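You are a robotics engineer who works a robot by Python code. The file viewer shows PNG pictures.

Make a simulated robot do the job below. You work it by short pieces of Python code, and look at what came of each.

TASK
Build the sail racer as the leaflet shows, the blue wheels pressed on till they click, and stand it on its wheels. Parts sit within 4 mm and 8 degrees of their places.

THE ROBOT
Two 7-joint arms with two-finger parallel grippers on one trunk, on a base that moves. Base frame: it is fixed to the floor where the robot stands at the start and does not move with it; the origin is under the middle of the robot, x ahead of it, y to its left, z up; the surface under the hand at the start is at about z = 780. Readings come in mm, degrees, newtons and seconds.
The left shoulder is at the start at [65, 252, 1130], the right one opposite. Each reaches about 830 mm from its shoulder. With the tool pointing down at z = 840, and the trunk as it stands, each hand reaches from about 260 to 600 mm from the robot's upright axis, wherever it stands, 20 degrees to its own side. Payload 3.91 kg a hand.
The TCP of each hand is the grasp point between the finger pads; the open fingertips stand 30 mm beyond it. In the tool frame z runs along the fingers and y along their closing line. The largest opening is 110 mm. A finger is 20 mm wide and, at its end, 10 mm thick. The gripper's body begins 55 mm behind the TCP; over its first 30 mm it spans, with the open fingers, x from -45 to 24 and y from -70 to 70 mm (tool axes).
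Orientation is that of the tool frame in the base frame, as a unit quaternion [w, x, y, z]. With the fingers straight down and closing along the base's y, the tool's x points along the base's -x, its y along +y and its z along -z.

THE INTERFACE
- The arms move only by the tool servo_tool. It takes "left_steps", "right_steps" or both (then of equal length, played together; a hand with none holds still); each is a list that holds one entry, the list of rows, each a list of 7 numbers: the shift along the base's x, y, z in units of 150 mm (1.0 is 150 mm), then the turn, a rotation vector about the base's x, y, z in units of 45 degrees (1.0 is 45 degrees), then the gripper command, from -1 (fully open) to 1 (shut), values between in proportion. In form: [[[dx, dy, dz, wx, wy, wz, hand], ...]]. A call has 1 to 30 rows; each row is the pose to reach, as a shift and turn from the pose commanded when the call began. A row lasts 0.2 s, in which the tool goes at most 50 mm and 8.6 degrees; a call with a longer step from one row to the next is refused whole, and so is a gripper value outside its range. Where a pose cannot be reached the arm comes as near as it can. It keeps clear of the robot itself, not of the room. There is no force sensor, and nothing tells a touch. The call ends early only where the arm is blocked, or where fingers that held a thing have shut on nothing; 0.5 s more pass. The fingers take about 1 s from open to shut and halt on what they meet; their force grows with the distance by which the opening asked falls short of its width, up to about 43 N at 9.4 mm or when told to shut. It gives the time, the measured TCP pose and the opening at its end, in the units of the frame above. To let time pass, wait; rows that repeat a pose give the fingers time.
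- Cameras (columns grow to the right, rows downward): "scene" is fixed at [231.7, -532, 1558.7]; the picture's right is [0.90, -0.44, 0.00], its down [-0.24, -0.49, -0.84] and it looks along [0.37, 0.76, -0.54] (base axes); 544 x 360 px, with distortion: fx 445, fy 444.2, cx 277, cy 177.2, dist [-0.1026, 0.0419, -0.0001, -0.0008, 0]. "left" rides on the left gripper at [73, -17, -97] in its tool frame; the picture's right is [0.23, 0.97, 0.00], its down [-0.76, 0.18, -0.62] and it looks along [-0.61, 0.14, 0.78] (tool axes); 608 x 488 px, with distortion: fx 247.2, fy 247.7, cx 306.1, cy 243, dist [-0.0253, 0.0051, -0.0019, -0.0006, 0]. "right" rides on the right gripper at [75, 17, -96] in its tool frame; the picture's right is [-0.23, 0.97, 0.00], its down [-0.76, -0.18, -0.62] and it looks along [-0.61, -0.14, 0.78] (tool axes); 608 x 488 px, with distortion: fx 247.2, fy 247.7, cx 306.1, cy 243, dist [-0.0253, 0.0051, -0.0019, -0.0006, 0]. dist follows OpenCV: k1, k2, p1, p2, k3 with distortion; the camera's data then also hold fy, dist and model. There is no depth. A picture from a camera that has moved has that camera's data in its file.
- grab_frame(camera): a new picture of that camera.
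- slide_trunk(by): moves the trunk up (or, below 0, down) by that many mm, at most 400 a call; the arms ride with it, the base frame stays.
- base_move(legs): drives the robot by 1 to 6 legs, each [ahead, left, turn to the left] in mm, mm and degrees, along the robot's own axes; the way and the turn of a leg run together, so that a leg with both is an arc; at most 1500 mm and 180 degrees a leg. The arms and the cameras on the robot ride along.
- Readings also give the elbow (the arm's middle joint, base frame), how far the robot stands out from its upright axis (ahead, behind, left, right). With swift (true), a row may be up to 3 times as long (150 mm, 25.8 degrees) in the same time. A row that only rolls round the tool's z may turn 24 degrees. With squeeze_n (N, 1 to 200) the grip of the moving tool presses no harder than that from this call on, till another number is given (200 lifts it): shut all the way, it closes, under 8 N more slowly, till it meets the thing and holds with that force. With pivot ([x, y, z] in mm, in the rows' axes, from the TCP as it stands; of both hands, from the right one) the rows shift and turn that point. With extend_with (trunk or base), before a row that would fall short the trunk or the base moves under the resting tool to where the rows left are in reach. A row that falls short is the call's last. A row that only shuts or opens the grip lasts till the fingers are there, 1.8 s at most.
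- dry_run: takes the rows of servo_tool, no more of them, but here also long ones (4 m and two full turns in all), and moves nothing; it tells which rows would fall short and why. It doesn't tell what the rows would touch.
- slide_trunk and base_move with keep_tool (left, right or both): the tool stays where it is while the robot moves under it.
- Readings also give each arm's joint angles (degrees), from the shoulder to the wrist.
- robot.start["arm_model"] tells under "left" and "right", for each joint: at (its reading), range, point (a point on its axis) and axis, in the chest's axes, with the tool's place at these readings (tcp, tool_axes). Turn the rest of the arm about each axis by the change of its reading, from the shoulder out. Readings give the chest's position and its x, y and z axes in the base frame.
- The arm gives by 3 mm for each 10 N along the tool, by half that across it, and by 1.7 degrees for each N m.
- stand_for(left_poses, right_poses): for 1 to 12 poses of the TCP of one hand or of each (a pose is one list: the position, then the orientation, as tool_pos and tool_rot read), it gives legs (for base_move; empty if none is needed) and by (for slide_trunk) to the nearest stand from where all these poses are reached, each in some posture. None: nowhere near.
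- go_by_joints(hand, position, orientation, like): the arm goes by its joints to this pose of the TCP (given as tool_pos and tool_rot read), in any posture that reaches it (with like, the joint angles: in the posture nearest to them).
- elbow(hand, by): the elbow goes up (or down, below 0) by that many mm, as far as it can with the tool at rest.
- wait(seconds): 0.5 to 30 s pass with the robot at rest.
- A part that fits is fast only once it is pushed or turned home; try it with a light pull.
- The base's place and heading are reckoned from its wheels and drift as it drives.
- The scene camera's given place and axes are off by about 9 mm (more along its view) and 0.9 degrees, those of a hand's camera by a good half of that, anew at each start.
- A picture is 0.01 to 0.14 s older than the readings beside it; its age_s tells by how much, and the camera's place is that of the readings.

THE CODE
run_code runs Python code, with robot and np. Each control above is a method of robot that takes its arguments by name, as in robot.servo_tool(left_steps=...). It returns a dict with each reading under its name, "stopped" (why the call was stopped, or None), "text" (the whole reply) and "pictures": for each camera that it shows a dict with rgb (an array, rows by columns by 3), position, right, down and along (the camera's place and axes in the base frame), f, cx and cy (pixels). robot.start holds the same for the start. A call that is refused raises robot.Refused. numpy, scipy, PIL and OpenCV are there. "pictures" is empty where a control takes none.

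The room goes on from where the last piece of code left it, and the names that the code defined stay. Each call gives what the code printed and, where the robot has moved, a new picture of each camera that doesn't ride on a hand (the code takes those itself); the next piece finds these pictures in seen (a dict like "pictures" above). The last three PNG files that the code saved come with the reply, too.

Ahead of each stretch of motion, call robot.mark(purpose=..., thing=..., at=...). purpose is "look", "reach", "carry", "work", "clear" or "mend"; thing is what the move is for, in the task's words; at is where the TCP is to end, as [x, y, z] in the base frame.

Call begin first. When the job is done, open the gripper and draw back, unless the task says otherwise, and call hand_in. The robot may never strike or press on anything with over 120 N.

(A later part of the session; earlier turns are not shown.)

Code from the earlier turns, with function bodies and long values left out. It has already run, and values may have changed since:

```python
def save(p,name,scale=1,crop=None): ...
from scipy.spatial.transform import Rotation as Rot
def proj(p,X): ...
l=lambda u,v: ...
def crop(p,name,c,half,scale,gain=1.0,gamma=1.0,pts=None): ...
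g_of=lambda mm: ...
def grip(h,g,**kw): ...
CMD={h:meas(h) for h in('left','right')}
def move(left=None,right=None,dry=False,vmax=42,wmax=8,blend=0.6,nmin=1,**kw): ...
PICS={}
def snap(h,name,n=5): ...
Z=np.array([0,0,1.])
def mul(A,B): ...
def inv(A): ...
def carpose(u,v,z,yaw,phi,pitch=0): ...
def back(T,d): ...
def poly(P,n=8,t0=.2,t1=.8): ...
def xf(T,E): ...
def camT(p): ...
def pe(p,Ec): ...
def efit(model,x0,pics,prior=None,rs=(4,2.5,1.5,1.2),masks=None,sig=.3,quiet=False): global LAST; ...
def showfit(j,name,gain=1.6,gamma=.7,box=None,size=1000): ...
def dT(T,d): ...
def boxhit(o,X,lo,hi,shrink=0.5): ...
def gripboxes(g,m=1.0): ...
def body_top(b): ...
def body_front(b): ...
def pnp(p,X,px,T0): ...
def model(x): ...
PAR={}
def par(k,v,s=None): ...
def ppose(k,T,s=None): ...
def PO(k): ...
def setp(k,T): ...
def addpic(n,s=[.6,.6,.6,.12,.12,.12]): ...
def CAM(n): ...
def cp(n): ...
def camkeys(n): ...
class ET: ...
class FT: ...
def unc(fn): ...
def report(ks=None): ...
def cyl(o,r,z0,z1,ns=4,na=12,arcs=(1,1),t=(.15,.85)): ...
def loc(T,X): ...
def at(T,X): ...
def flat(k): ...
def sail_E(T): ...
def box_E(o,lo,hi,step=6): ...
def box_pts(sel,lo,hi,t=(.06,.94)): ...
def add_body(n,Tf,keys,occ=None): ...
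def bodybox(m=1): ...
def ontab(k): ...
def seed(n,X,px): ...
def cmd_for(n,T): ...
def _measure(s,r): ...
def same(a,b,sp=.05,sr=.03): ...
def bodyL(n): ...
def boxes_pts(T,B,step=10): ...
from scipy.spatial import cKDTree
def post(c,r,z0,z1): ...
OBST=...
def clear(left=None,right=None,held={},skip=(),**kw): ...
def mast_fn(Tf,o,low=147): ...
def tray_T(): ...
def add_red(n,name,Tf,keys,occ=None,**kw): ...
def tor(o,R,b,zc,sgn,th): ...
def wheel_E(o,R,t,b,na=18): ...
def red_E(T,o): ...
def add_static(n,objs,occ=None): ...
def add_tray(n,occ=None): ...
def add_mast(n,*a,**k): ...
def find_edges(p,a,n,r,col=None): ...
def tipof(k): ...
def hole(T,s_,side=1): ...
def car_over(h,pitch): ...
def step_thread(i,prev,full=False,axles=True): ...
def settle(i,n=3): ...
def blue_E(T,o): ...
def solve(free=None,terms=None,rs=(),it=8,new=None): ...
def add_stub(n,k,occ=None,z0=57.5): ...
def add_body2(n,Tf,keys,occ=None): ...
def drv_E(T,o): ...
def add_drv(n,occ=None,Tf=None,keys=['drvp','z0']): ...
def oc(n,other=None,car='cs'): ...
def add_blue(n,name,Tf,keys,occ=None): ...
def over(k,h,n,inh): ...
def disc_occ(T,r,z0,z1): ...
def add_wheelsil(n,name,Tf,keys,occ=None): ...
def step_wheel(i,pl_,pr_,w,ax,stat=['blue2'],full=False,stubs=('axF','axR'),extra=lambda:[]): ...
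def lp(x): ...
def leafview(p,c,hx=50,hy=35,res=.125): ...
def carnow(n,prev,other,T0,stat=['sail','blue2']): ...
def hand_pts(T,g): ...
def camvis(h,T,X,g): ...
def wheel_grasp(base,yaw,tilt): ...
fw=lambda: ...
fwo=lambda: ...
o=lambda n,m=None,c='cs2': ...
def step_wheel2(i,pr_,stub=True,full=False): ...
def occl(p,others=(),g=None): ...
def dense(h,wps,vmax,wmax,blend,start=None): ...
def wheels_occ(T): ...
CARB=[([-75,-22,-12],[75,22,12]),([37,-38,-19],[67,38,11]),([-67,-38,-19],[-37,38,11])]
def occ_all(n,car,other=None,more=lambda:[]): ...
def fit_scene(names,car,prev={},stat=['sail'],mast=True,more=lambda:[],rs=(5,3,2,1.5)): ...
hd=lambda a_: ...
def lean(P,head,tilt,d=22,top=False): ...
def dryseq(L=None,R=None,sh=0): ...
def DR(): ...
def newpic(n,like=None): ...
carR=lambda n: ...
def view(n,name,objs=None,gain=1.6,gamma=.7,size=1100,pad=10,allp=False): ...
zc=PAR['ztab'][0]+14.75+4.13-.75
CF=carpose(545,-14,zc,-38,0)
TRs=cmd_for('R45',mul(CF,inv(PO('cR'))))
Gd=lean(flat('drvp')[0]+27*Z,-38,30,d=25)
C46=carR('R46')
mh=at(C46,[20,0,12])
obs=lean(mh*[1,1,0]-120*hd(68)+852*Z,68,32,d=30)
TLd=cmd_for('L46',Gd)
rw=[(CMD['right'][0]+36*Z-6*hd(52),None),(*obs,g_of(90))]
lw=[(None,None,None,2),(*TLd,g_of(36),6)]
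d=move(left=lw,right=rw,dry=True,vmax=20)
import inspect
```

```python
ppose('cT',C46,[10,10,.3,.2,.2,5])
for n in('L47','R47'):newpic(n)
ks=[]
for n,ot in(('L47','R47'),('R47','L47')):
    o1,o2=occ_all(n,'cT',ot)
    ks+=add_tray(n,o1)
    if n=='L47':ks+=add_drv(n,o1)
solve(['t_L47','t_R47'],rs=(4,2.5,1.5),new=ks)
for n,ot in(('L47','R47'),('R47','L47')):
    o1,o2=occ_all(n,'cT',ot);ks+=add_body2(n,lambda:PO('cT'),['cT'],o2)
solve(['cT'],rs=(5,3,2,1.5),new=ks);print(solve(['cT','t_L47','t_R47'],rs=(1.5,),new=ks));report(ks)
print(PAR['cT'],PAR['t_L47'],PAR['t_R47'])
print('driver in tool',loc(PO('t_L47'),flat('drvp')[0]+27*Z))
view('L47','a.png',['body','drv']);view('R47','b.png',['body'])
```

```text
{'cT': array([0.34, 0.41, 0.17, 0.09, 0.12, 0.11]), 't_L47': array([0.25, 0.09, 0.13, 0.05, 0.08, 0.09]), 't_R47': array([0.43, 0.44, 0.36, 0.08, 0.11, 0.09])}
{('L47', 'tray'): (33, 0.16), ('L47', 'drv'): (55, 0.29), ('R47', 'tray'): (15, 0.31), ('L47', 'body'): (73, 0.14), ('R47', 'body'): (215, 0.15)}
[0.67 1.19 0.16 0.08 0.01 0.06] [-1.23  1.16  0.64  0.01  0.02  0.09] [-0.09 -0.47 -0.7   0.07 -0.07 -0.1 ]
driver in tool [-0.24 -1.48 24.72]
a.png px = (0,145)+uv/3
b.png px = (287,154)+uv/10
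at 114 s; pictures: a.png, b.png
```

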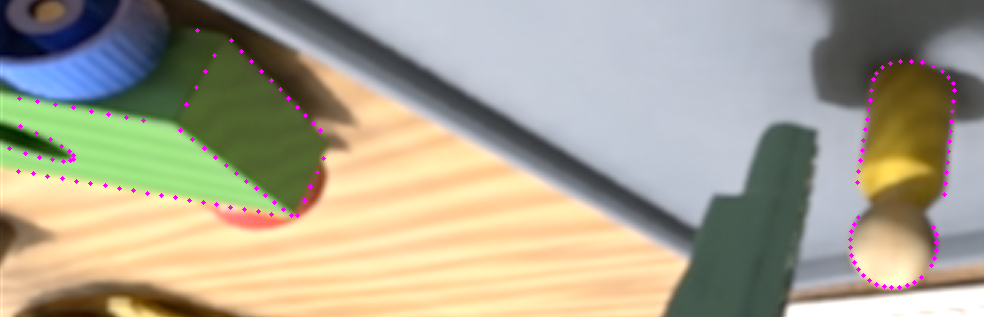

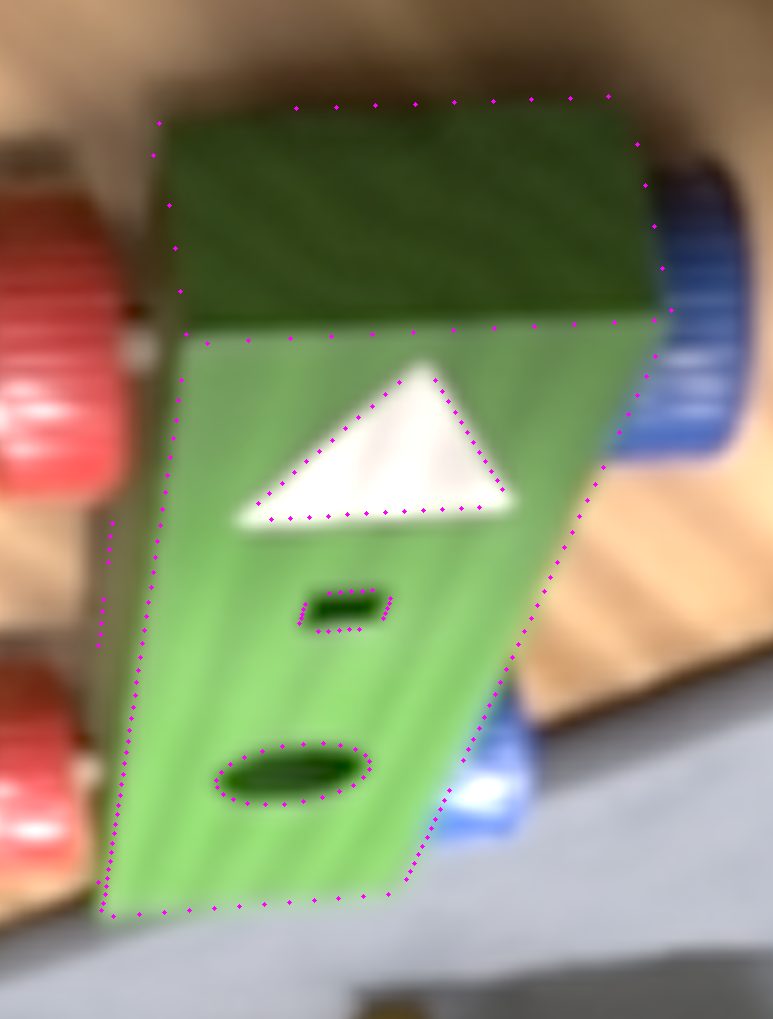

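```python
robot.mark(purpose='reach',thing='driver',at=CMD['left'][0].tolist())
grip('left',1)
snap('left','L48',5);newpic('L48','L47')
o1,o2=occ_all('L48','cT',None)
ks=add_tray('L48',o1)+add_body2('L48',lambda:PO('cT'),['cT'],o2)
solve(['t_L48'],rs=(3,2,1.5),new=ks)
ppose('dh',mul(inv(PO('t_L48')),flat('drvp')),[3,3,3,4,4,4])
ks+=add_drv('L48',o1,lambda:mul(PO('t_L48'),PO('dh')),['dh'])
solve(['dh'],rs=(4,3,2,1.5),new=ks);report(ks)
Td=mul(PO('t_L48'),PO('dh'));print(PAR['dh'],Td[0]-flat('drvp')[0],Td[1][:,2],PAR['t_L48'])
view('L48','a.png',['drv'],pad=40)
```

```text
left [558.9, 365.0, 831.7] [0.256, 0.192, 0.946, -0.048] gap 16.2 q [-51.5, 122.6, 51.4, 99.0, 95.1, -30.3, -6.6] elb [205.5, 460.8, 1149.9]
L48 camtcp-cmd [-2.22  0.55 -0.32] [-2. 15. 34.] fk-cmd [-1.39 -1.85 -0.26]
{('L48', 'tray'): (35, 0.15), ('L48', 'body'): (74, 0.16), ('L48', 'drv'): (29, 0.16)}
[-0.39  1.38  0.45 -0.38 -0.68  0.22] [ 1.06  1.06 -0.19] [-0.01 -0.    1.  ] [-0.69  0.92  0.33 -0.05  0.02 -0.03]
a.png px = (251,126)+uv/7
at 115 s; pictures: scene, a.png
```

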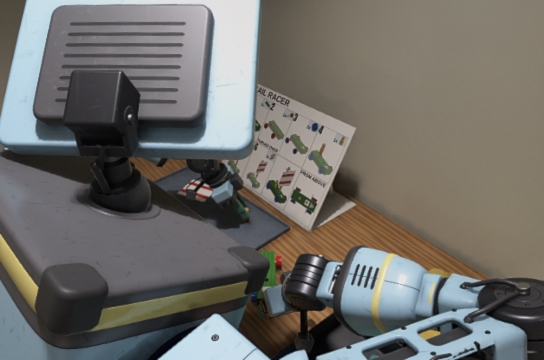

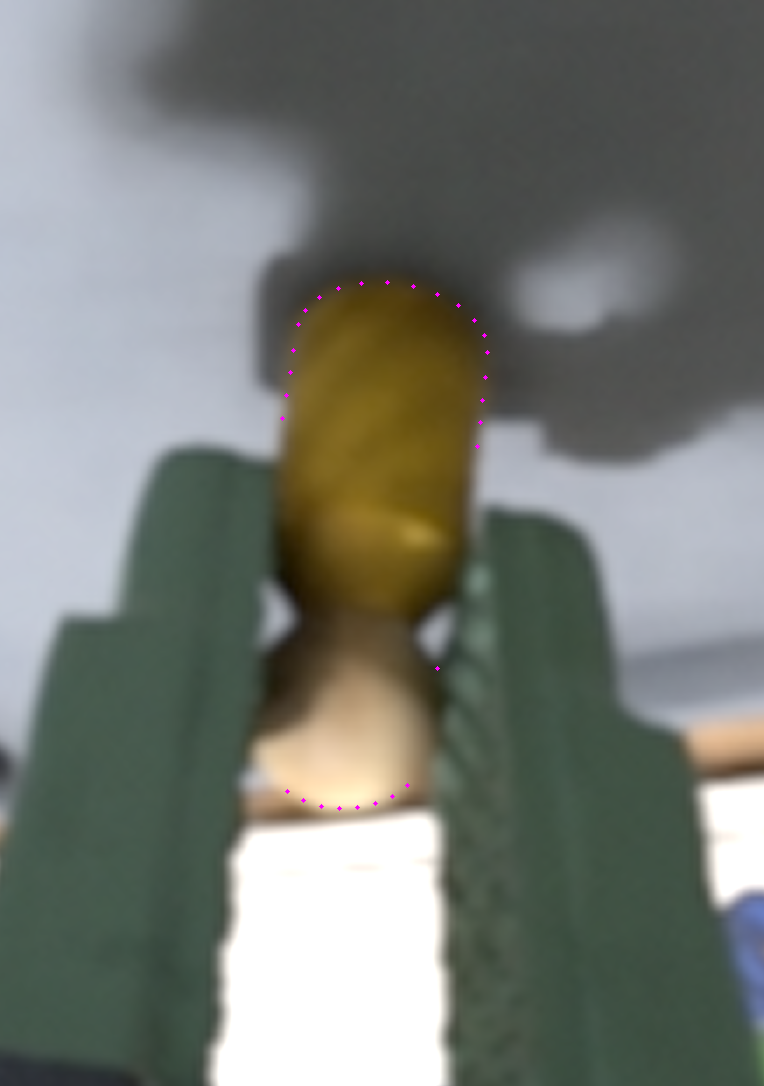

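```python
Cc=PO('cT');seat=at(Cc,[PAR['body'][8],0,12]);print(seat)
Th=PO('t_L48');Td=mul(Th,PO('dh'))
p0,R0=CMD['left'];pt=p0+(seat+10*Z-Td[0])
wp=[(p0+45*Z,R0),(pt+14*Z,R0),(pt,R0)]
clear(left=wp,skip=('driver',));r=move(left=wp,dry=True)
if 'short' not in r['text'] or 'No row' in r['text'] or 'no row' in r['text']:
    robot.mark(purpose='carry',thing='driver',at=pt.tolist())
    move(left=wp,vmax=30)
    snap('left','L49');snap('right','R49')
    save(PICS['L49'],'a.png',2); save(PICS['R49'],'b.png',2)
```

```text
[538.82 158.47 810.29]
{'hands': [305, 299, 268, 228, 187, 146, 120, 111], 'left-z': (35, 0), 'left-car': (27, 7)}
dry 8 every row is in reach
left rows 11 cmd [528.24 162.76 868.45] meas-cmd [-1.64 -3.06 -0.95] [ 0.13 -0.01  0.22]
left [526.6, 159.7, 867.5] [0.256, 0.192, 0.946, -0.048] gap 16.2 q [-50.9, 136.9, 56.5, 125.9, 54.5, -43.8, 55.4] elb [282.0, 426.3, 1171.1]
L49 camtcp-cmd [-2.05 -1.73 -1.07] [-4. 16. 37.] fk-cmd [-2.2  -2.58 -0.24]
R49 camtcp-cmd [-1.92 -1.02  1.27] [-14. -29.  42.] fk-cmd [-1.2  -0.56  0.65]
at 118 s; pictures: scene, a.png, b.png
```

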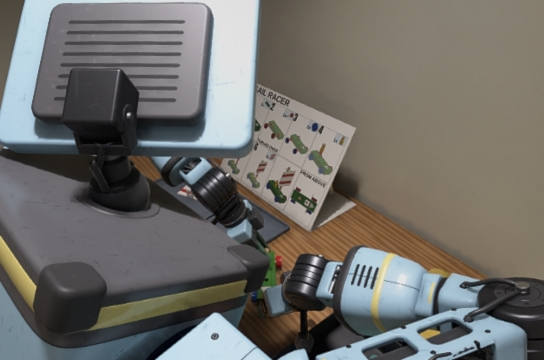

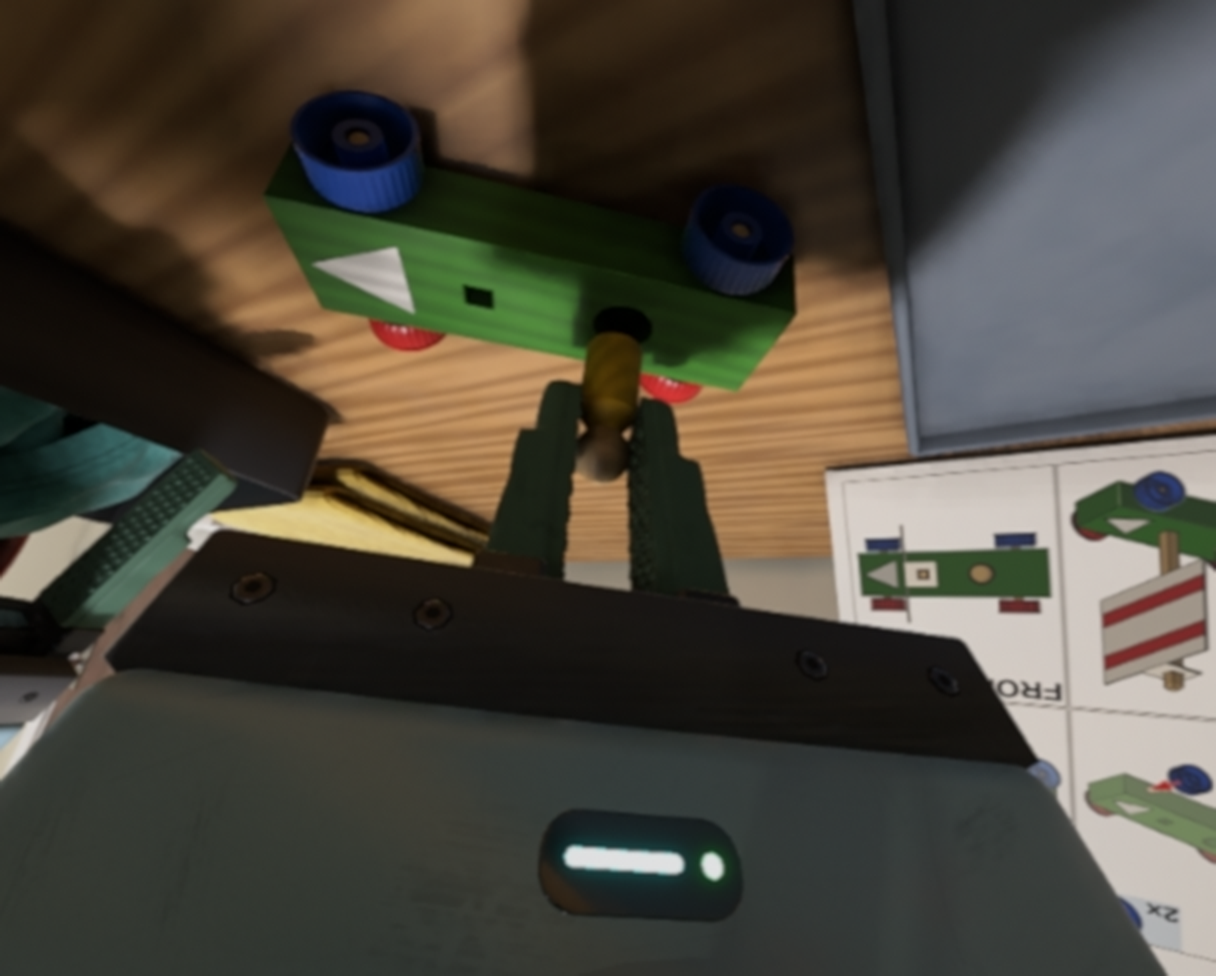

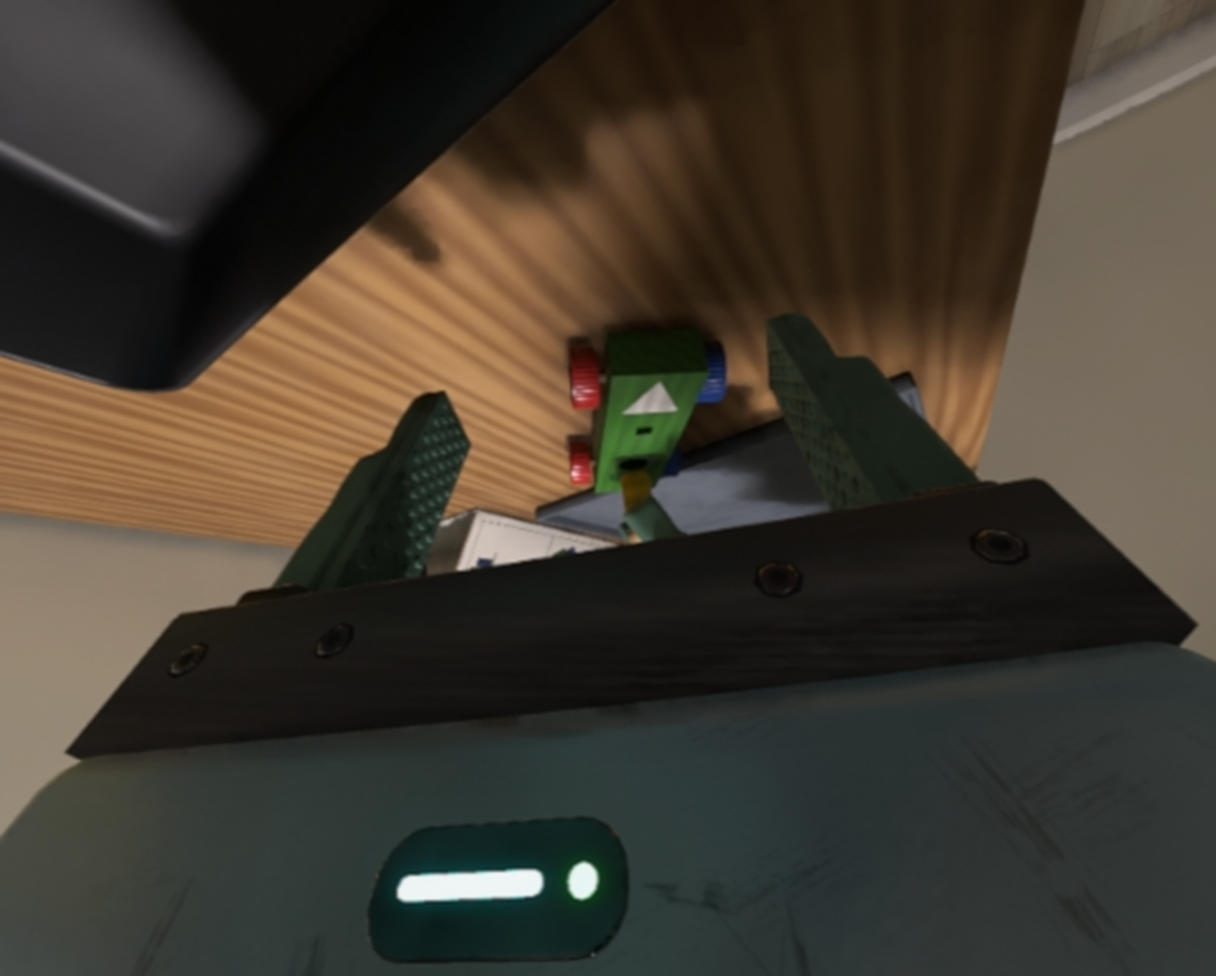

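```python
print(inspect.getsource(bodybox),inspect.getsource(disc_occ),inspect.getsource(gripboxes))
DRVB=[(np.array([-9.5,-9.5,-1.]),np.array([9.5,9.5,46.]))]
print(bodybox(1.2))
```

```text
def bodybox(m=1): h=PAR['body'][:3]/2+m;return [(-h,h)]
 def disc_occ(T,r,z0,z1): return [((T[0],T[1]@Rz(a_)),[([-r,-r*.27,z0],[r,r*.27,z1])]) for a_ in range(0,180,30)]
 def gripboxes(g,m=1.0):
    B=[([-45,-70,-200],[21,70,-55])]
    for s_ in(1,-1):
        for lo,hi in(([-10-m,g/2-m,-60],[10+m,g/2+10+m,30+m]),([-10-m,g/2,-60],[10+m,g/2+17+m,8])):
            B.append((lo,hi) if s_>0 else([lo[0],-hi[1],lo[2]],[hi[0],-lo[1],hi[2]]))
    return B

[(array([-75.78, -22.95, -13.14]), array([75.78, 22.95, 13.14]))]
at 118 s; pictures: none, as the robot has not moved
```

```python
def fit_drv(L,Rn,car,dk='dh',prev={},freecar=False):
    names=[L,Rn]
    for n in names:newpic(n,prev.get(n))
    Tf=lambda:mul(PO('t_'+L),PO(dk));more=lambda:disc_occ(Tf(),9.6,-1,46)
    ks=[];ts=['t_'+n for n in names]
    for n,ot in((L,Rn),(Rn,L)):
        o1,o2=occ_all(n,car,ot,more);ks+=add_tray(n,o1)+add_body2(n,lambda:PO(car),[car],o2)
    solve(ts,rs=(5,3,2,1.5),new=ks)
    for n,ot in((L,Rn),(Rn,L)):
        o1,o2=occ_all(n,car,ot);ks+=add_drv(n,o1,Tf,[dk,'t_'+L] if n!=L else [dk])
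    solve([dk],rs=(3,2,1.5),new=ks)
    solve(ts+[dk,car],rs=(1.5,),new=ks);report(ks)
    f=lambda:np.r_[loc(PO(car),Tf()[0])-[PAR['body'][8],0,PAR['body'][2]/2],np.degrees((PO(car)[1].T@Tf()[1])[:2,2])]
    print('driver base in seat frame',*unc(f));print([PAR[k] for k in ts+[dk,car]],'act-cmd',PO('t_'+L)[0]-PICS[L]['cmd']['left'][0]);return f()
e=fit_drv('L49','R49','cT',prev={'R49':'R47'})
view('L49','a.png',['body','drv']);view('R49','b.png',['drv'],pad=18)
```

```text
{('L49', 'tray'): (9, 0.24), ('L49', 'body'): (203, 0.22), ('R49', 'tray'): (11, 0.37), ('R49', 'body'): (196, 0.18), ('L49', 'drv'): (31, 0.47), ('R49', 'drv'): (29, 0.3)}
driver base in seat frame [ 1.51  0.88  9.1   0.38 -1.38] [0.09 0.16 0.14 0.26 0.5 ]
[array([ 0.33,  0.63, -0.51,  0.14,  0.12, -0.21]), array([ 0.1 , -0.52, -0.68,  0.08, -0.08, -0.06]), array([-0.16,  1.31, -0.06, -0.35, -1.68,  0.19]), array([ 0.69,  1.2 ,  0.17,  0.05, -0.09,  0.08])] act-cmd [-0.48 -1.57 -1.53]
a.png px = (121,64)+uv/3
b.png px = (292,217)+uv/15
at 118 s; pictures: a.png, b.png
```

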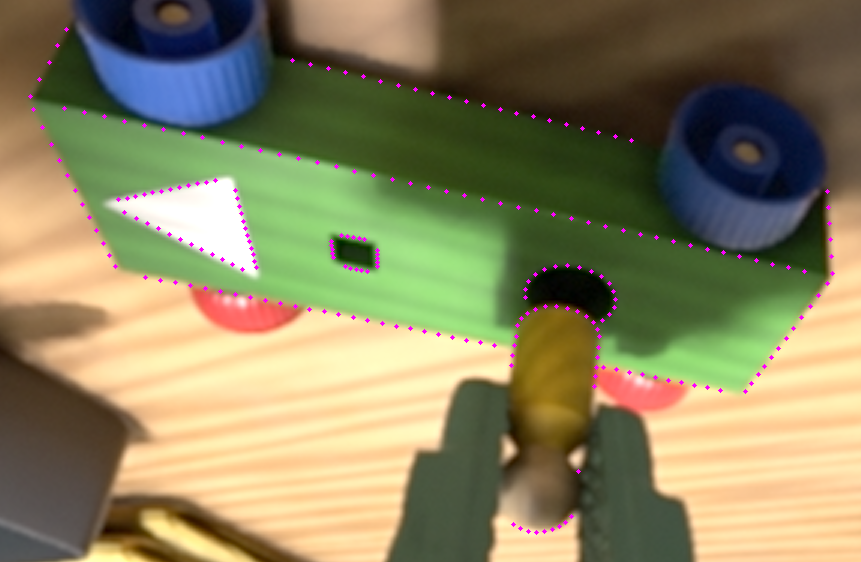

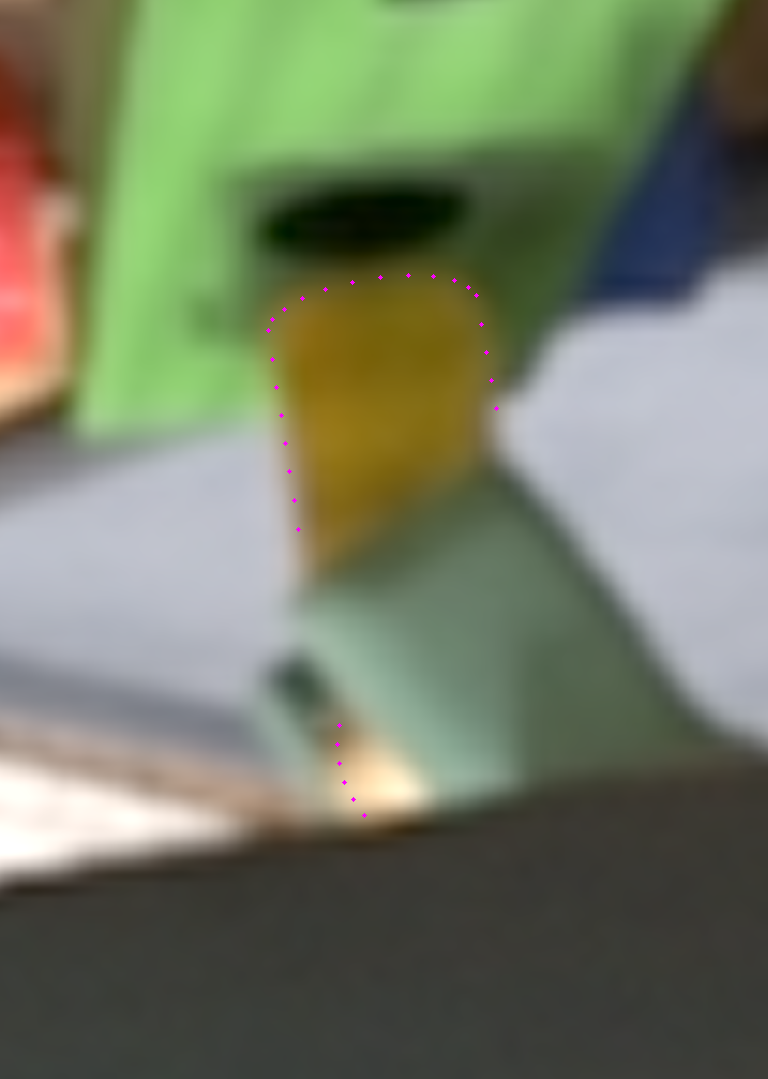

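```python
Cc=PO('cT');p0,R0=CMD['left'];pt=p0+Cc[1]@np.array([-e[0],-e[1],-(e[2]-1.8)])
robot.mark(purpose='carry',thing='driver',at=(pt-12*Z).tolist())
move(left=[(pt,R0)],vmax=3)
snap('left','L50');snap('right','R50')
e=fit_drv('L50','R50','cT',prev={'R50':'R49','L50':'L49'})
view('L50','a.png',['drv'],pad=25);view('R50','b.png',['drv'],pad=18)
```

```text
left rows 5 cmd [528.02 164.5  861.16] meas-cmd [-1.12 -2.9   0.44] [ 0.13 -0.01  0.22]
left [526.9, 161.6, 861.6] [0.256, 0.192, 0.946, -0.048] gap 16.2 q [-51.6, 136.8, 56.1, 125.5, 53.4, -43.4, 55.6] elb [280.5, 424.0, 1163.4]
L50 camtcp-cmd [-1.97 -0.79  0.16] [-7. 20. 37.] fk-cmd [-1.95 -2.02  1.  ]
R50 camtcp-cmd [-1.79 -1.13  1.17] [-13. -28.  40.] fk-cmd [-0.58 -0.89  0.6 ]
{('L50', 'tray'): (9, 0.14), ('L50', 'body'): (193, 0.23), ('R50', 'tray'): (13, 0.38), ('R50', 'body'): (191, 0.16), ('L50', 'drv'): (30, 0.25), ('R50', 'drv'): (33, 0.3)}
driver base in seat frame [-0.14 -0.1   2.7  -0.41 -1.26] [0.08 0.13 0.1  0.22 0.37]
[array([ 0.1 ,  0.33, -0.69,  0.12,  0.09, -0.21]), array([ 0.12, -0.25, -0.78,  0.07, -0.11, -0.06]), array([ 0.05,  1.22,  0.1 ,  0.31, -1.59, -0.19]), array([ 0.7 ,  1.2 ,  0.17,  0.03, -0.13,  0.1 ])] act-cmd [-0.41 -1.32 -0.38]
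a.png px = (266,141)+uv/8
b.png px = (292,213)+uv/14
at 119 s; pictures: scene, a.png, b.png
```

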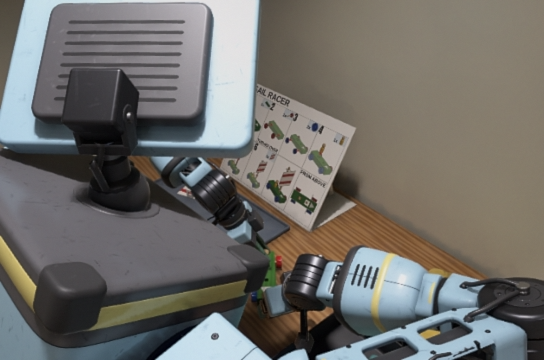

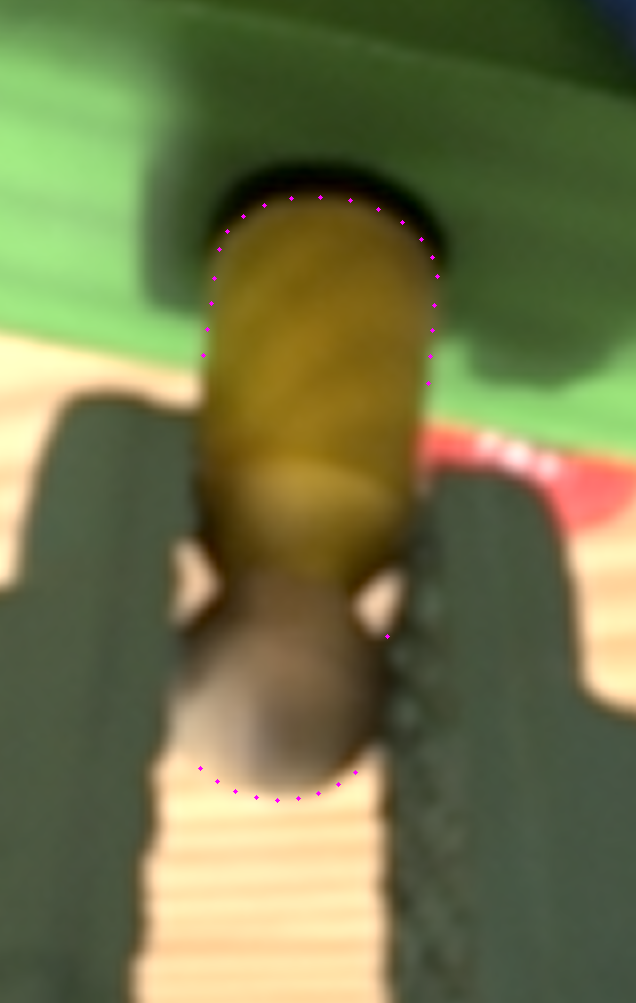

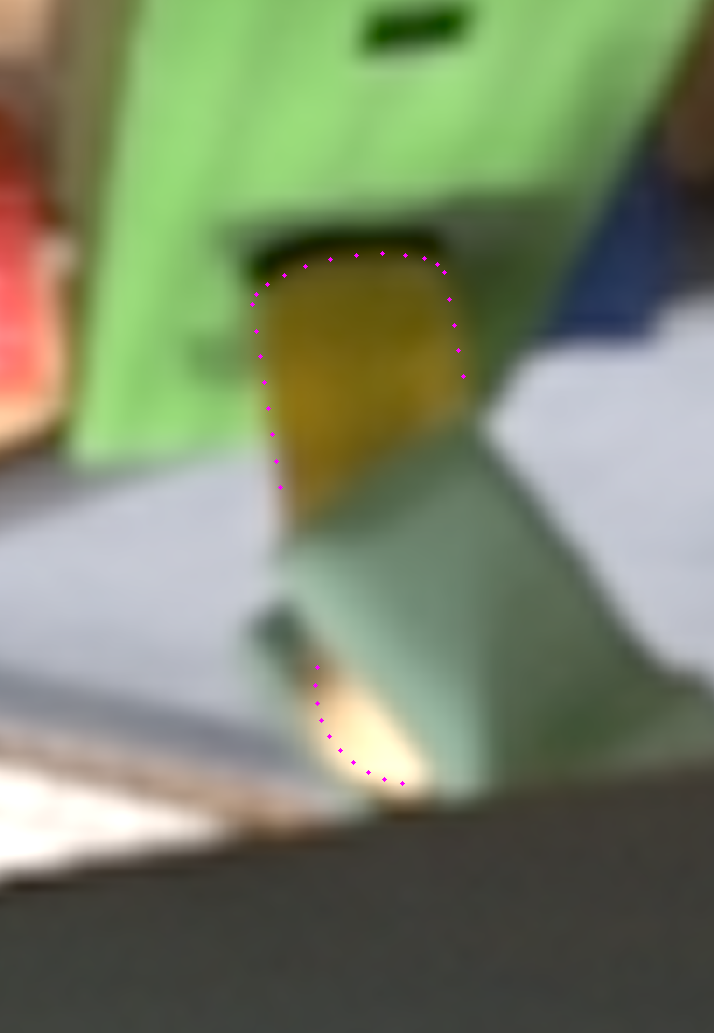

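```python
p0,R0=CMD['left'];pt=p0-12*Z
robot.mark(purpose='carry',thing='driver',at=pt.tolist())
move(left=[(pt,R0)],vmax=2.5)
def fit_in(L,Rn,car,prev={}):
    snap('left',L);snap('right',Rn)
    for n in(L,Rn):newpic(n,prev.get(n))
    Tf=lambda:mul(PO('t_'+L),PO('dh'));more=lambda:disc_occ(Tf(),9.9,-1,46)
    ks=[];ts=['t_'+L,'t_'+Rn]
    for n,ot in((L,Rn),(Rn,L)):
        o1,o2=occ_all(n,car,ot,more);ks+=add_tray(n,o1)+add_body2(n,lambda:PO(car),[car],o2)
    solve(ts,rs=(5,3,2,1.5),new=ks);report(ks)
    print('foot',loc(PO(car),Tf()[0])-[PAR['body'][8],0,PAR['body'][2]/2],[PAR[k] for k in ts],'act-cmd',PO('t_'+L)[0]-PICS[L]['cmd']['left'][0])
    for n,f in((L,'a.png'),(Rn,'b.png')):
        E=drv_E(Tf(),CAM(n)[0])[:,:3];a=proj(cp(n),E);crop(PICS[n],f,a.mean(0),(45,55),9,1.6,.7,a)
fit_in('L51','R51','cT',{'R51':'R50','L51':'L50'})
```

```text
left rows 7 cmd [528.02 164.5  849.16] meas-cmd [-2.62 -3.   -1.06] [ 0.13 -0.01  0.22]
left [525.4, 161.5, 848.1] [0.256, 0.192, 0.946, -0.048] gap 16.2 q [-54.8, 136.5, 57.3, 124.8, 51.2, -43.9, 55.5] elb [285.6, 425.8, 1150.2]
L51 camtcp-cmd [-3.33 -1.12  0.72] [-7. 11. 30.] fk-cmd [-3.13 -2.2   0.17]
R51 camtcp-cmd [-1.9  -1.12  1.18] [-13. -28.  41.] fk-cmd [-1.4  -0.52  0.38]
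{('L51', 'tray'): (9, 0.29), ('L51', 'body'): (177, 0.26), ('R51', 'tray'): (14, 0.28), ('R51', 'body'): (178, 0.2)}
foot [ 0.31 -0.52 -9.74] [array([ 0.97,  0.36, -0.68,  0.09,  0.06, -0.35]), array([-0.32, -0.49, -0.55,  0.05, -0.07, -0.24])] act-cmd [-0.97 -1.5  -0.85]
a.png px = (258,149)+uv/9
b.png px = (274,186)+uv/9
at 123 s; pictures: scene, a.png, b.png
```

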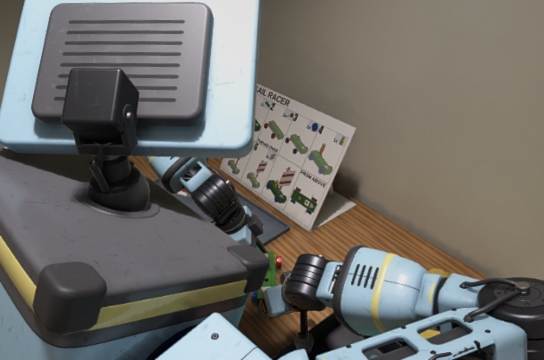

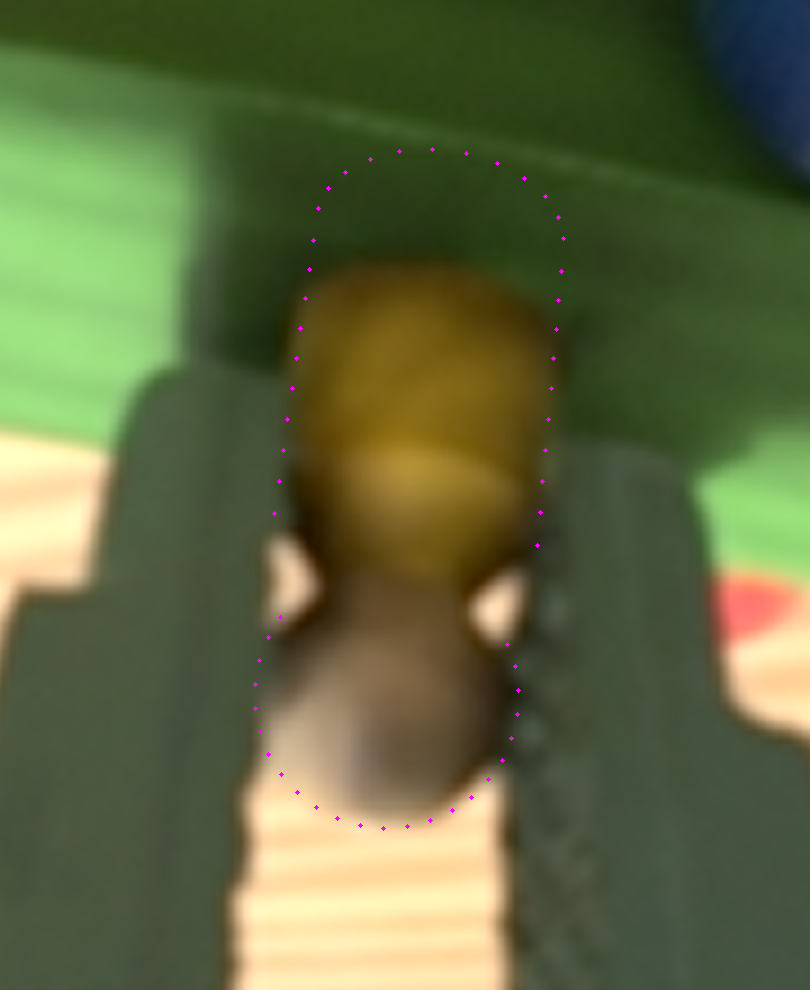

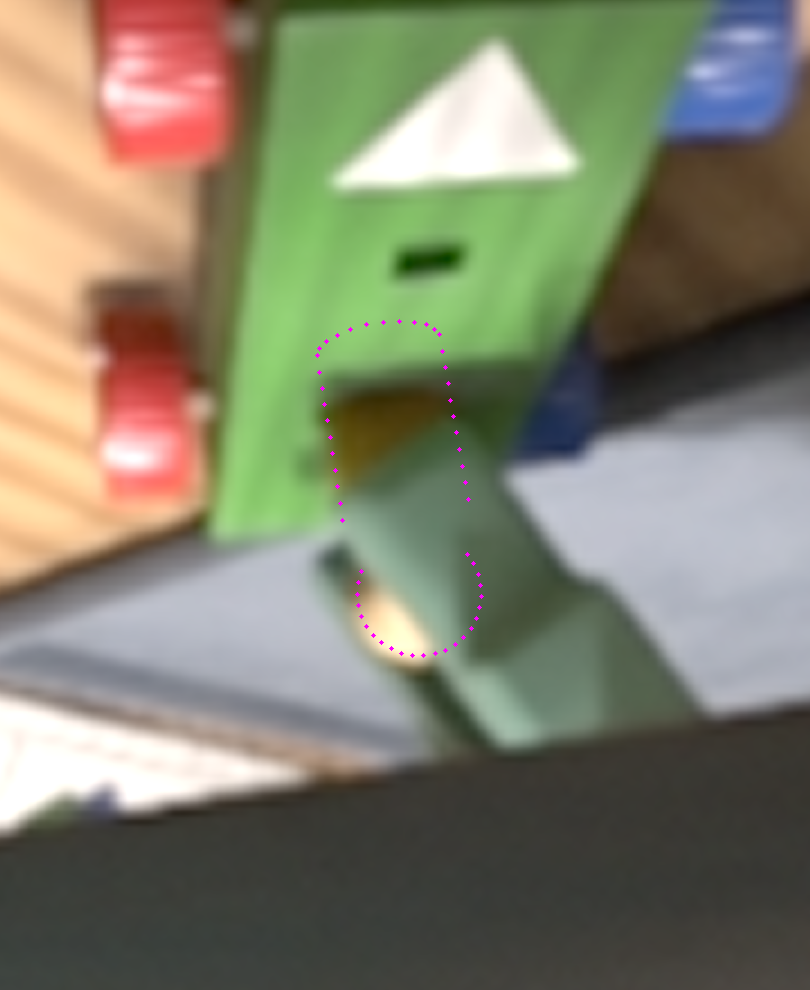

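```python
p0,R0=CMD['left'];pt=p0+np.array([.7,0,-5.])
robot.mark(purpose='work',thing='driver',at=pt.tolist())
move(left=[(pt,R0)],vmax=2)
fit_in('L52','R52','cT',{'R52':'R51','L52':'L51'})
```

```text
left rows 5 cmd [528.72 164.5  844.16] meas-cmd [-1.22 -2.1   3.94] [-0.08 -0.07  0.06]
left [527.5, 162.4, 848.1] [0.257, 0.193, 0.946, -0.05] gap 16.2 q [-55.0, 136.4, 57.3, 124.5, 50.8, -43.4, 55.5] elb [281.0, 428.6, 1150.4]
L52 camtcp-cmd [-2.13 -0.53  4.18] [-20. -20.  20.] fk-cmd [-2.5  -1.6   4.75]
R52 camtcp-cmd [-1.49 -2.66 -0.45] [-26. -31.  31.] fk-cmd [-1.82 -0.61  0.54]
{('L52', 'tray'): (9, 0.31), ('L52', 'body'): (177, 0.26), ('R52', 'tray'): (14, 0.4), ('R52', 'body'): (179, 0.2)}
foot [-0.   -0.43 -9.9 ] [array([-1.01,  0.  , -0.12,  0.16,  0.  , -0.45]), array([-1.71,  0.2 ,  0.29,  0.2 ,  0.01, -0.15])] act-cmd [-1.66 -1.12  3.94]
a.png px = (258,149)+uv/9
b.png px = (272,186)+uv/9
at 124 s; pictures: scene, a.png, b.png
```

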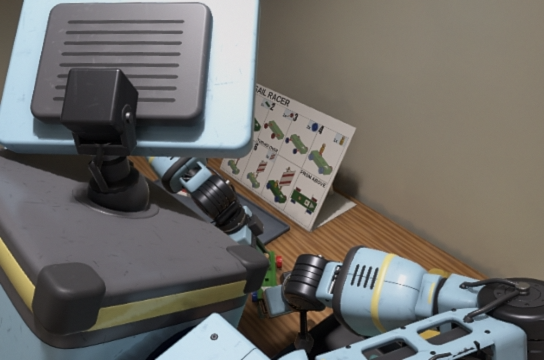

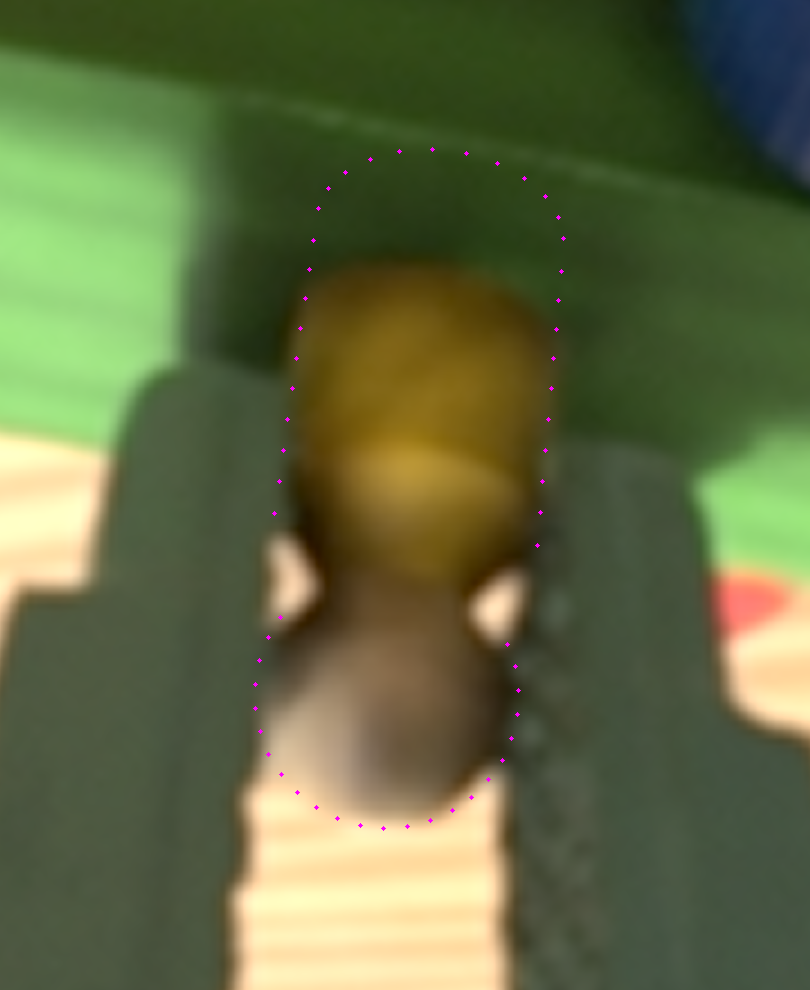

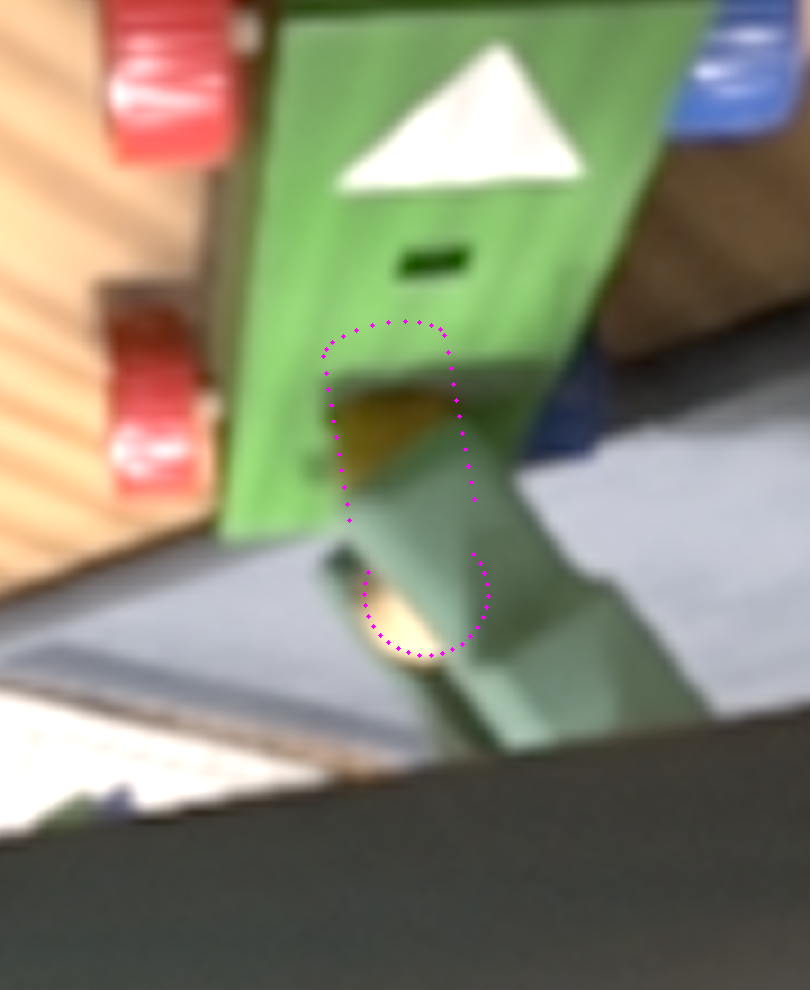

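```python
from PIL import Image
crop(PICS['L47'],'a.png',l(1020,570),(62,62),9,1.3,.9)
Image.open('a.png').rotate(180).save('a.png')
crop(PICS['L52'],'b.png',l(1020,570),(98,75),6,1.3,.9)
Image.open('b.png').rotate(180).save('b.png')
print([k for k in PICS])
```

```text
a.png px = (448,223)+uv/9
b.png px = (412,210)+uv/6
['L0', 'R0', 'R1', 'L1', 'R2', 'L2', 'S2', 'R3', 'L3', 'S3', 'S0', 'R4', 'R5', 'R6', 'L6', 'S6', 'R7', 'L7', 'L8', 'R8', 'R9', 'L9', 'R10', 'R11', 'R12', 'R13', 'R14', 'R15', 'R16', 'L16', 'R17', 'L17', 'R18', 'L18', 'R19', 'L19', 'R20', 'L20', 'R21', 'L21', 'L22', 'L23', 'R24', 'L24', 'R25', 'L25', 'R26', 'L26', 'R27', 'L27', 'R28', 'L28', 'R29', 'L29', 'R30', 'L30', 'R31', 'R32', 'R33', 'R34', 'L34', 'R35', 'R36', 'R37', 'R38', 'L38', 'R39', 'L39', 'L40', 'R41', 'L41', 'R42', 'L42', 'R43', 'L43', 'L44', 'R44', 'L45', 'R45', 'L46', 'R46', 'L47', 'R47', 'L48', 'L49', 'R49', 'L50', 'R50', 'L51', 'R51', 'L52', 'R52']
at 124 s; pictures: a.png, b.png
```

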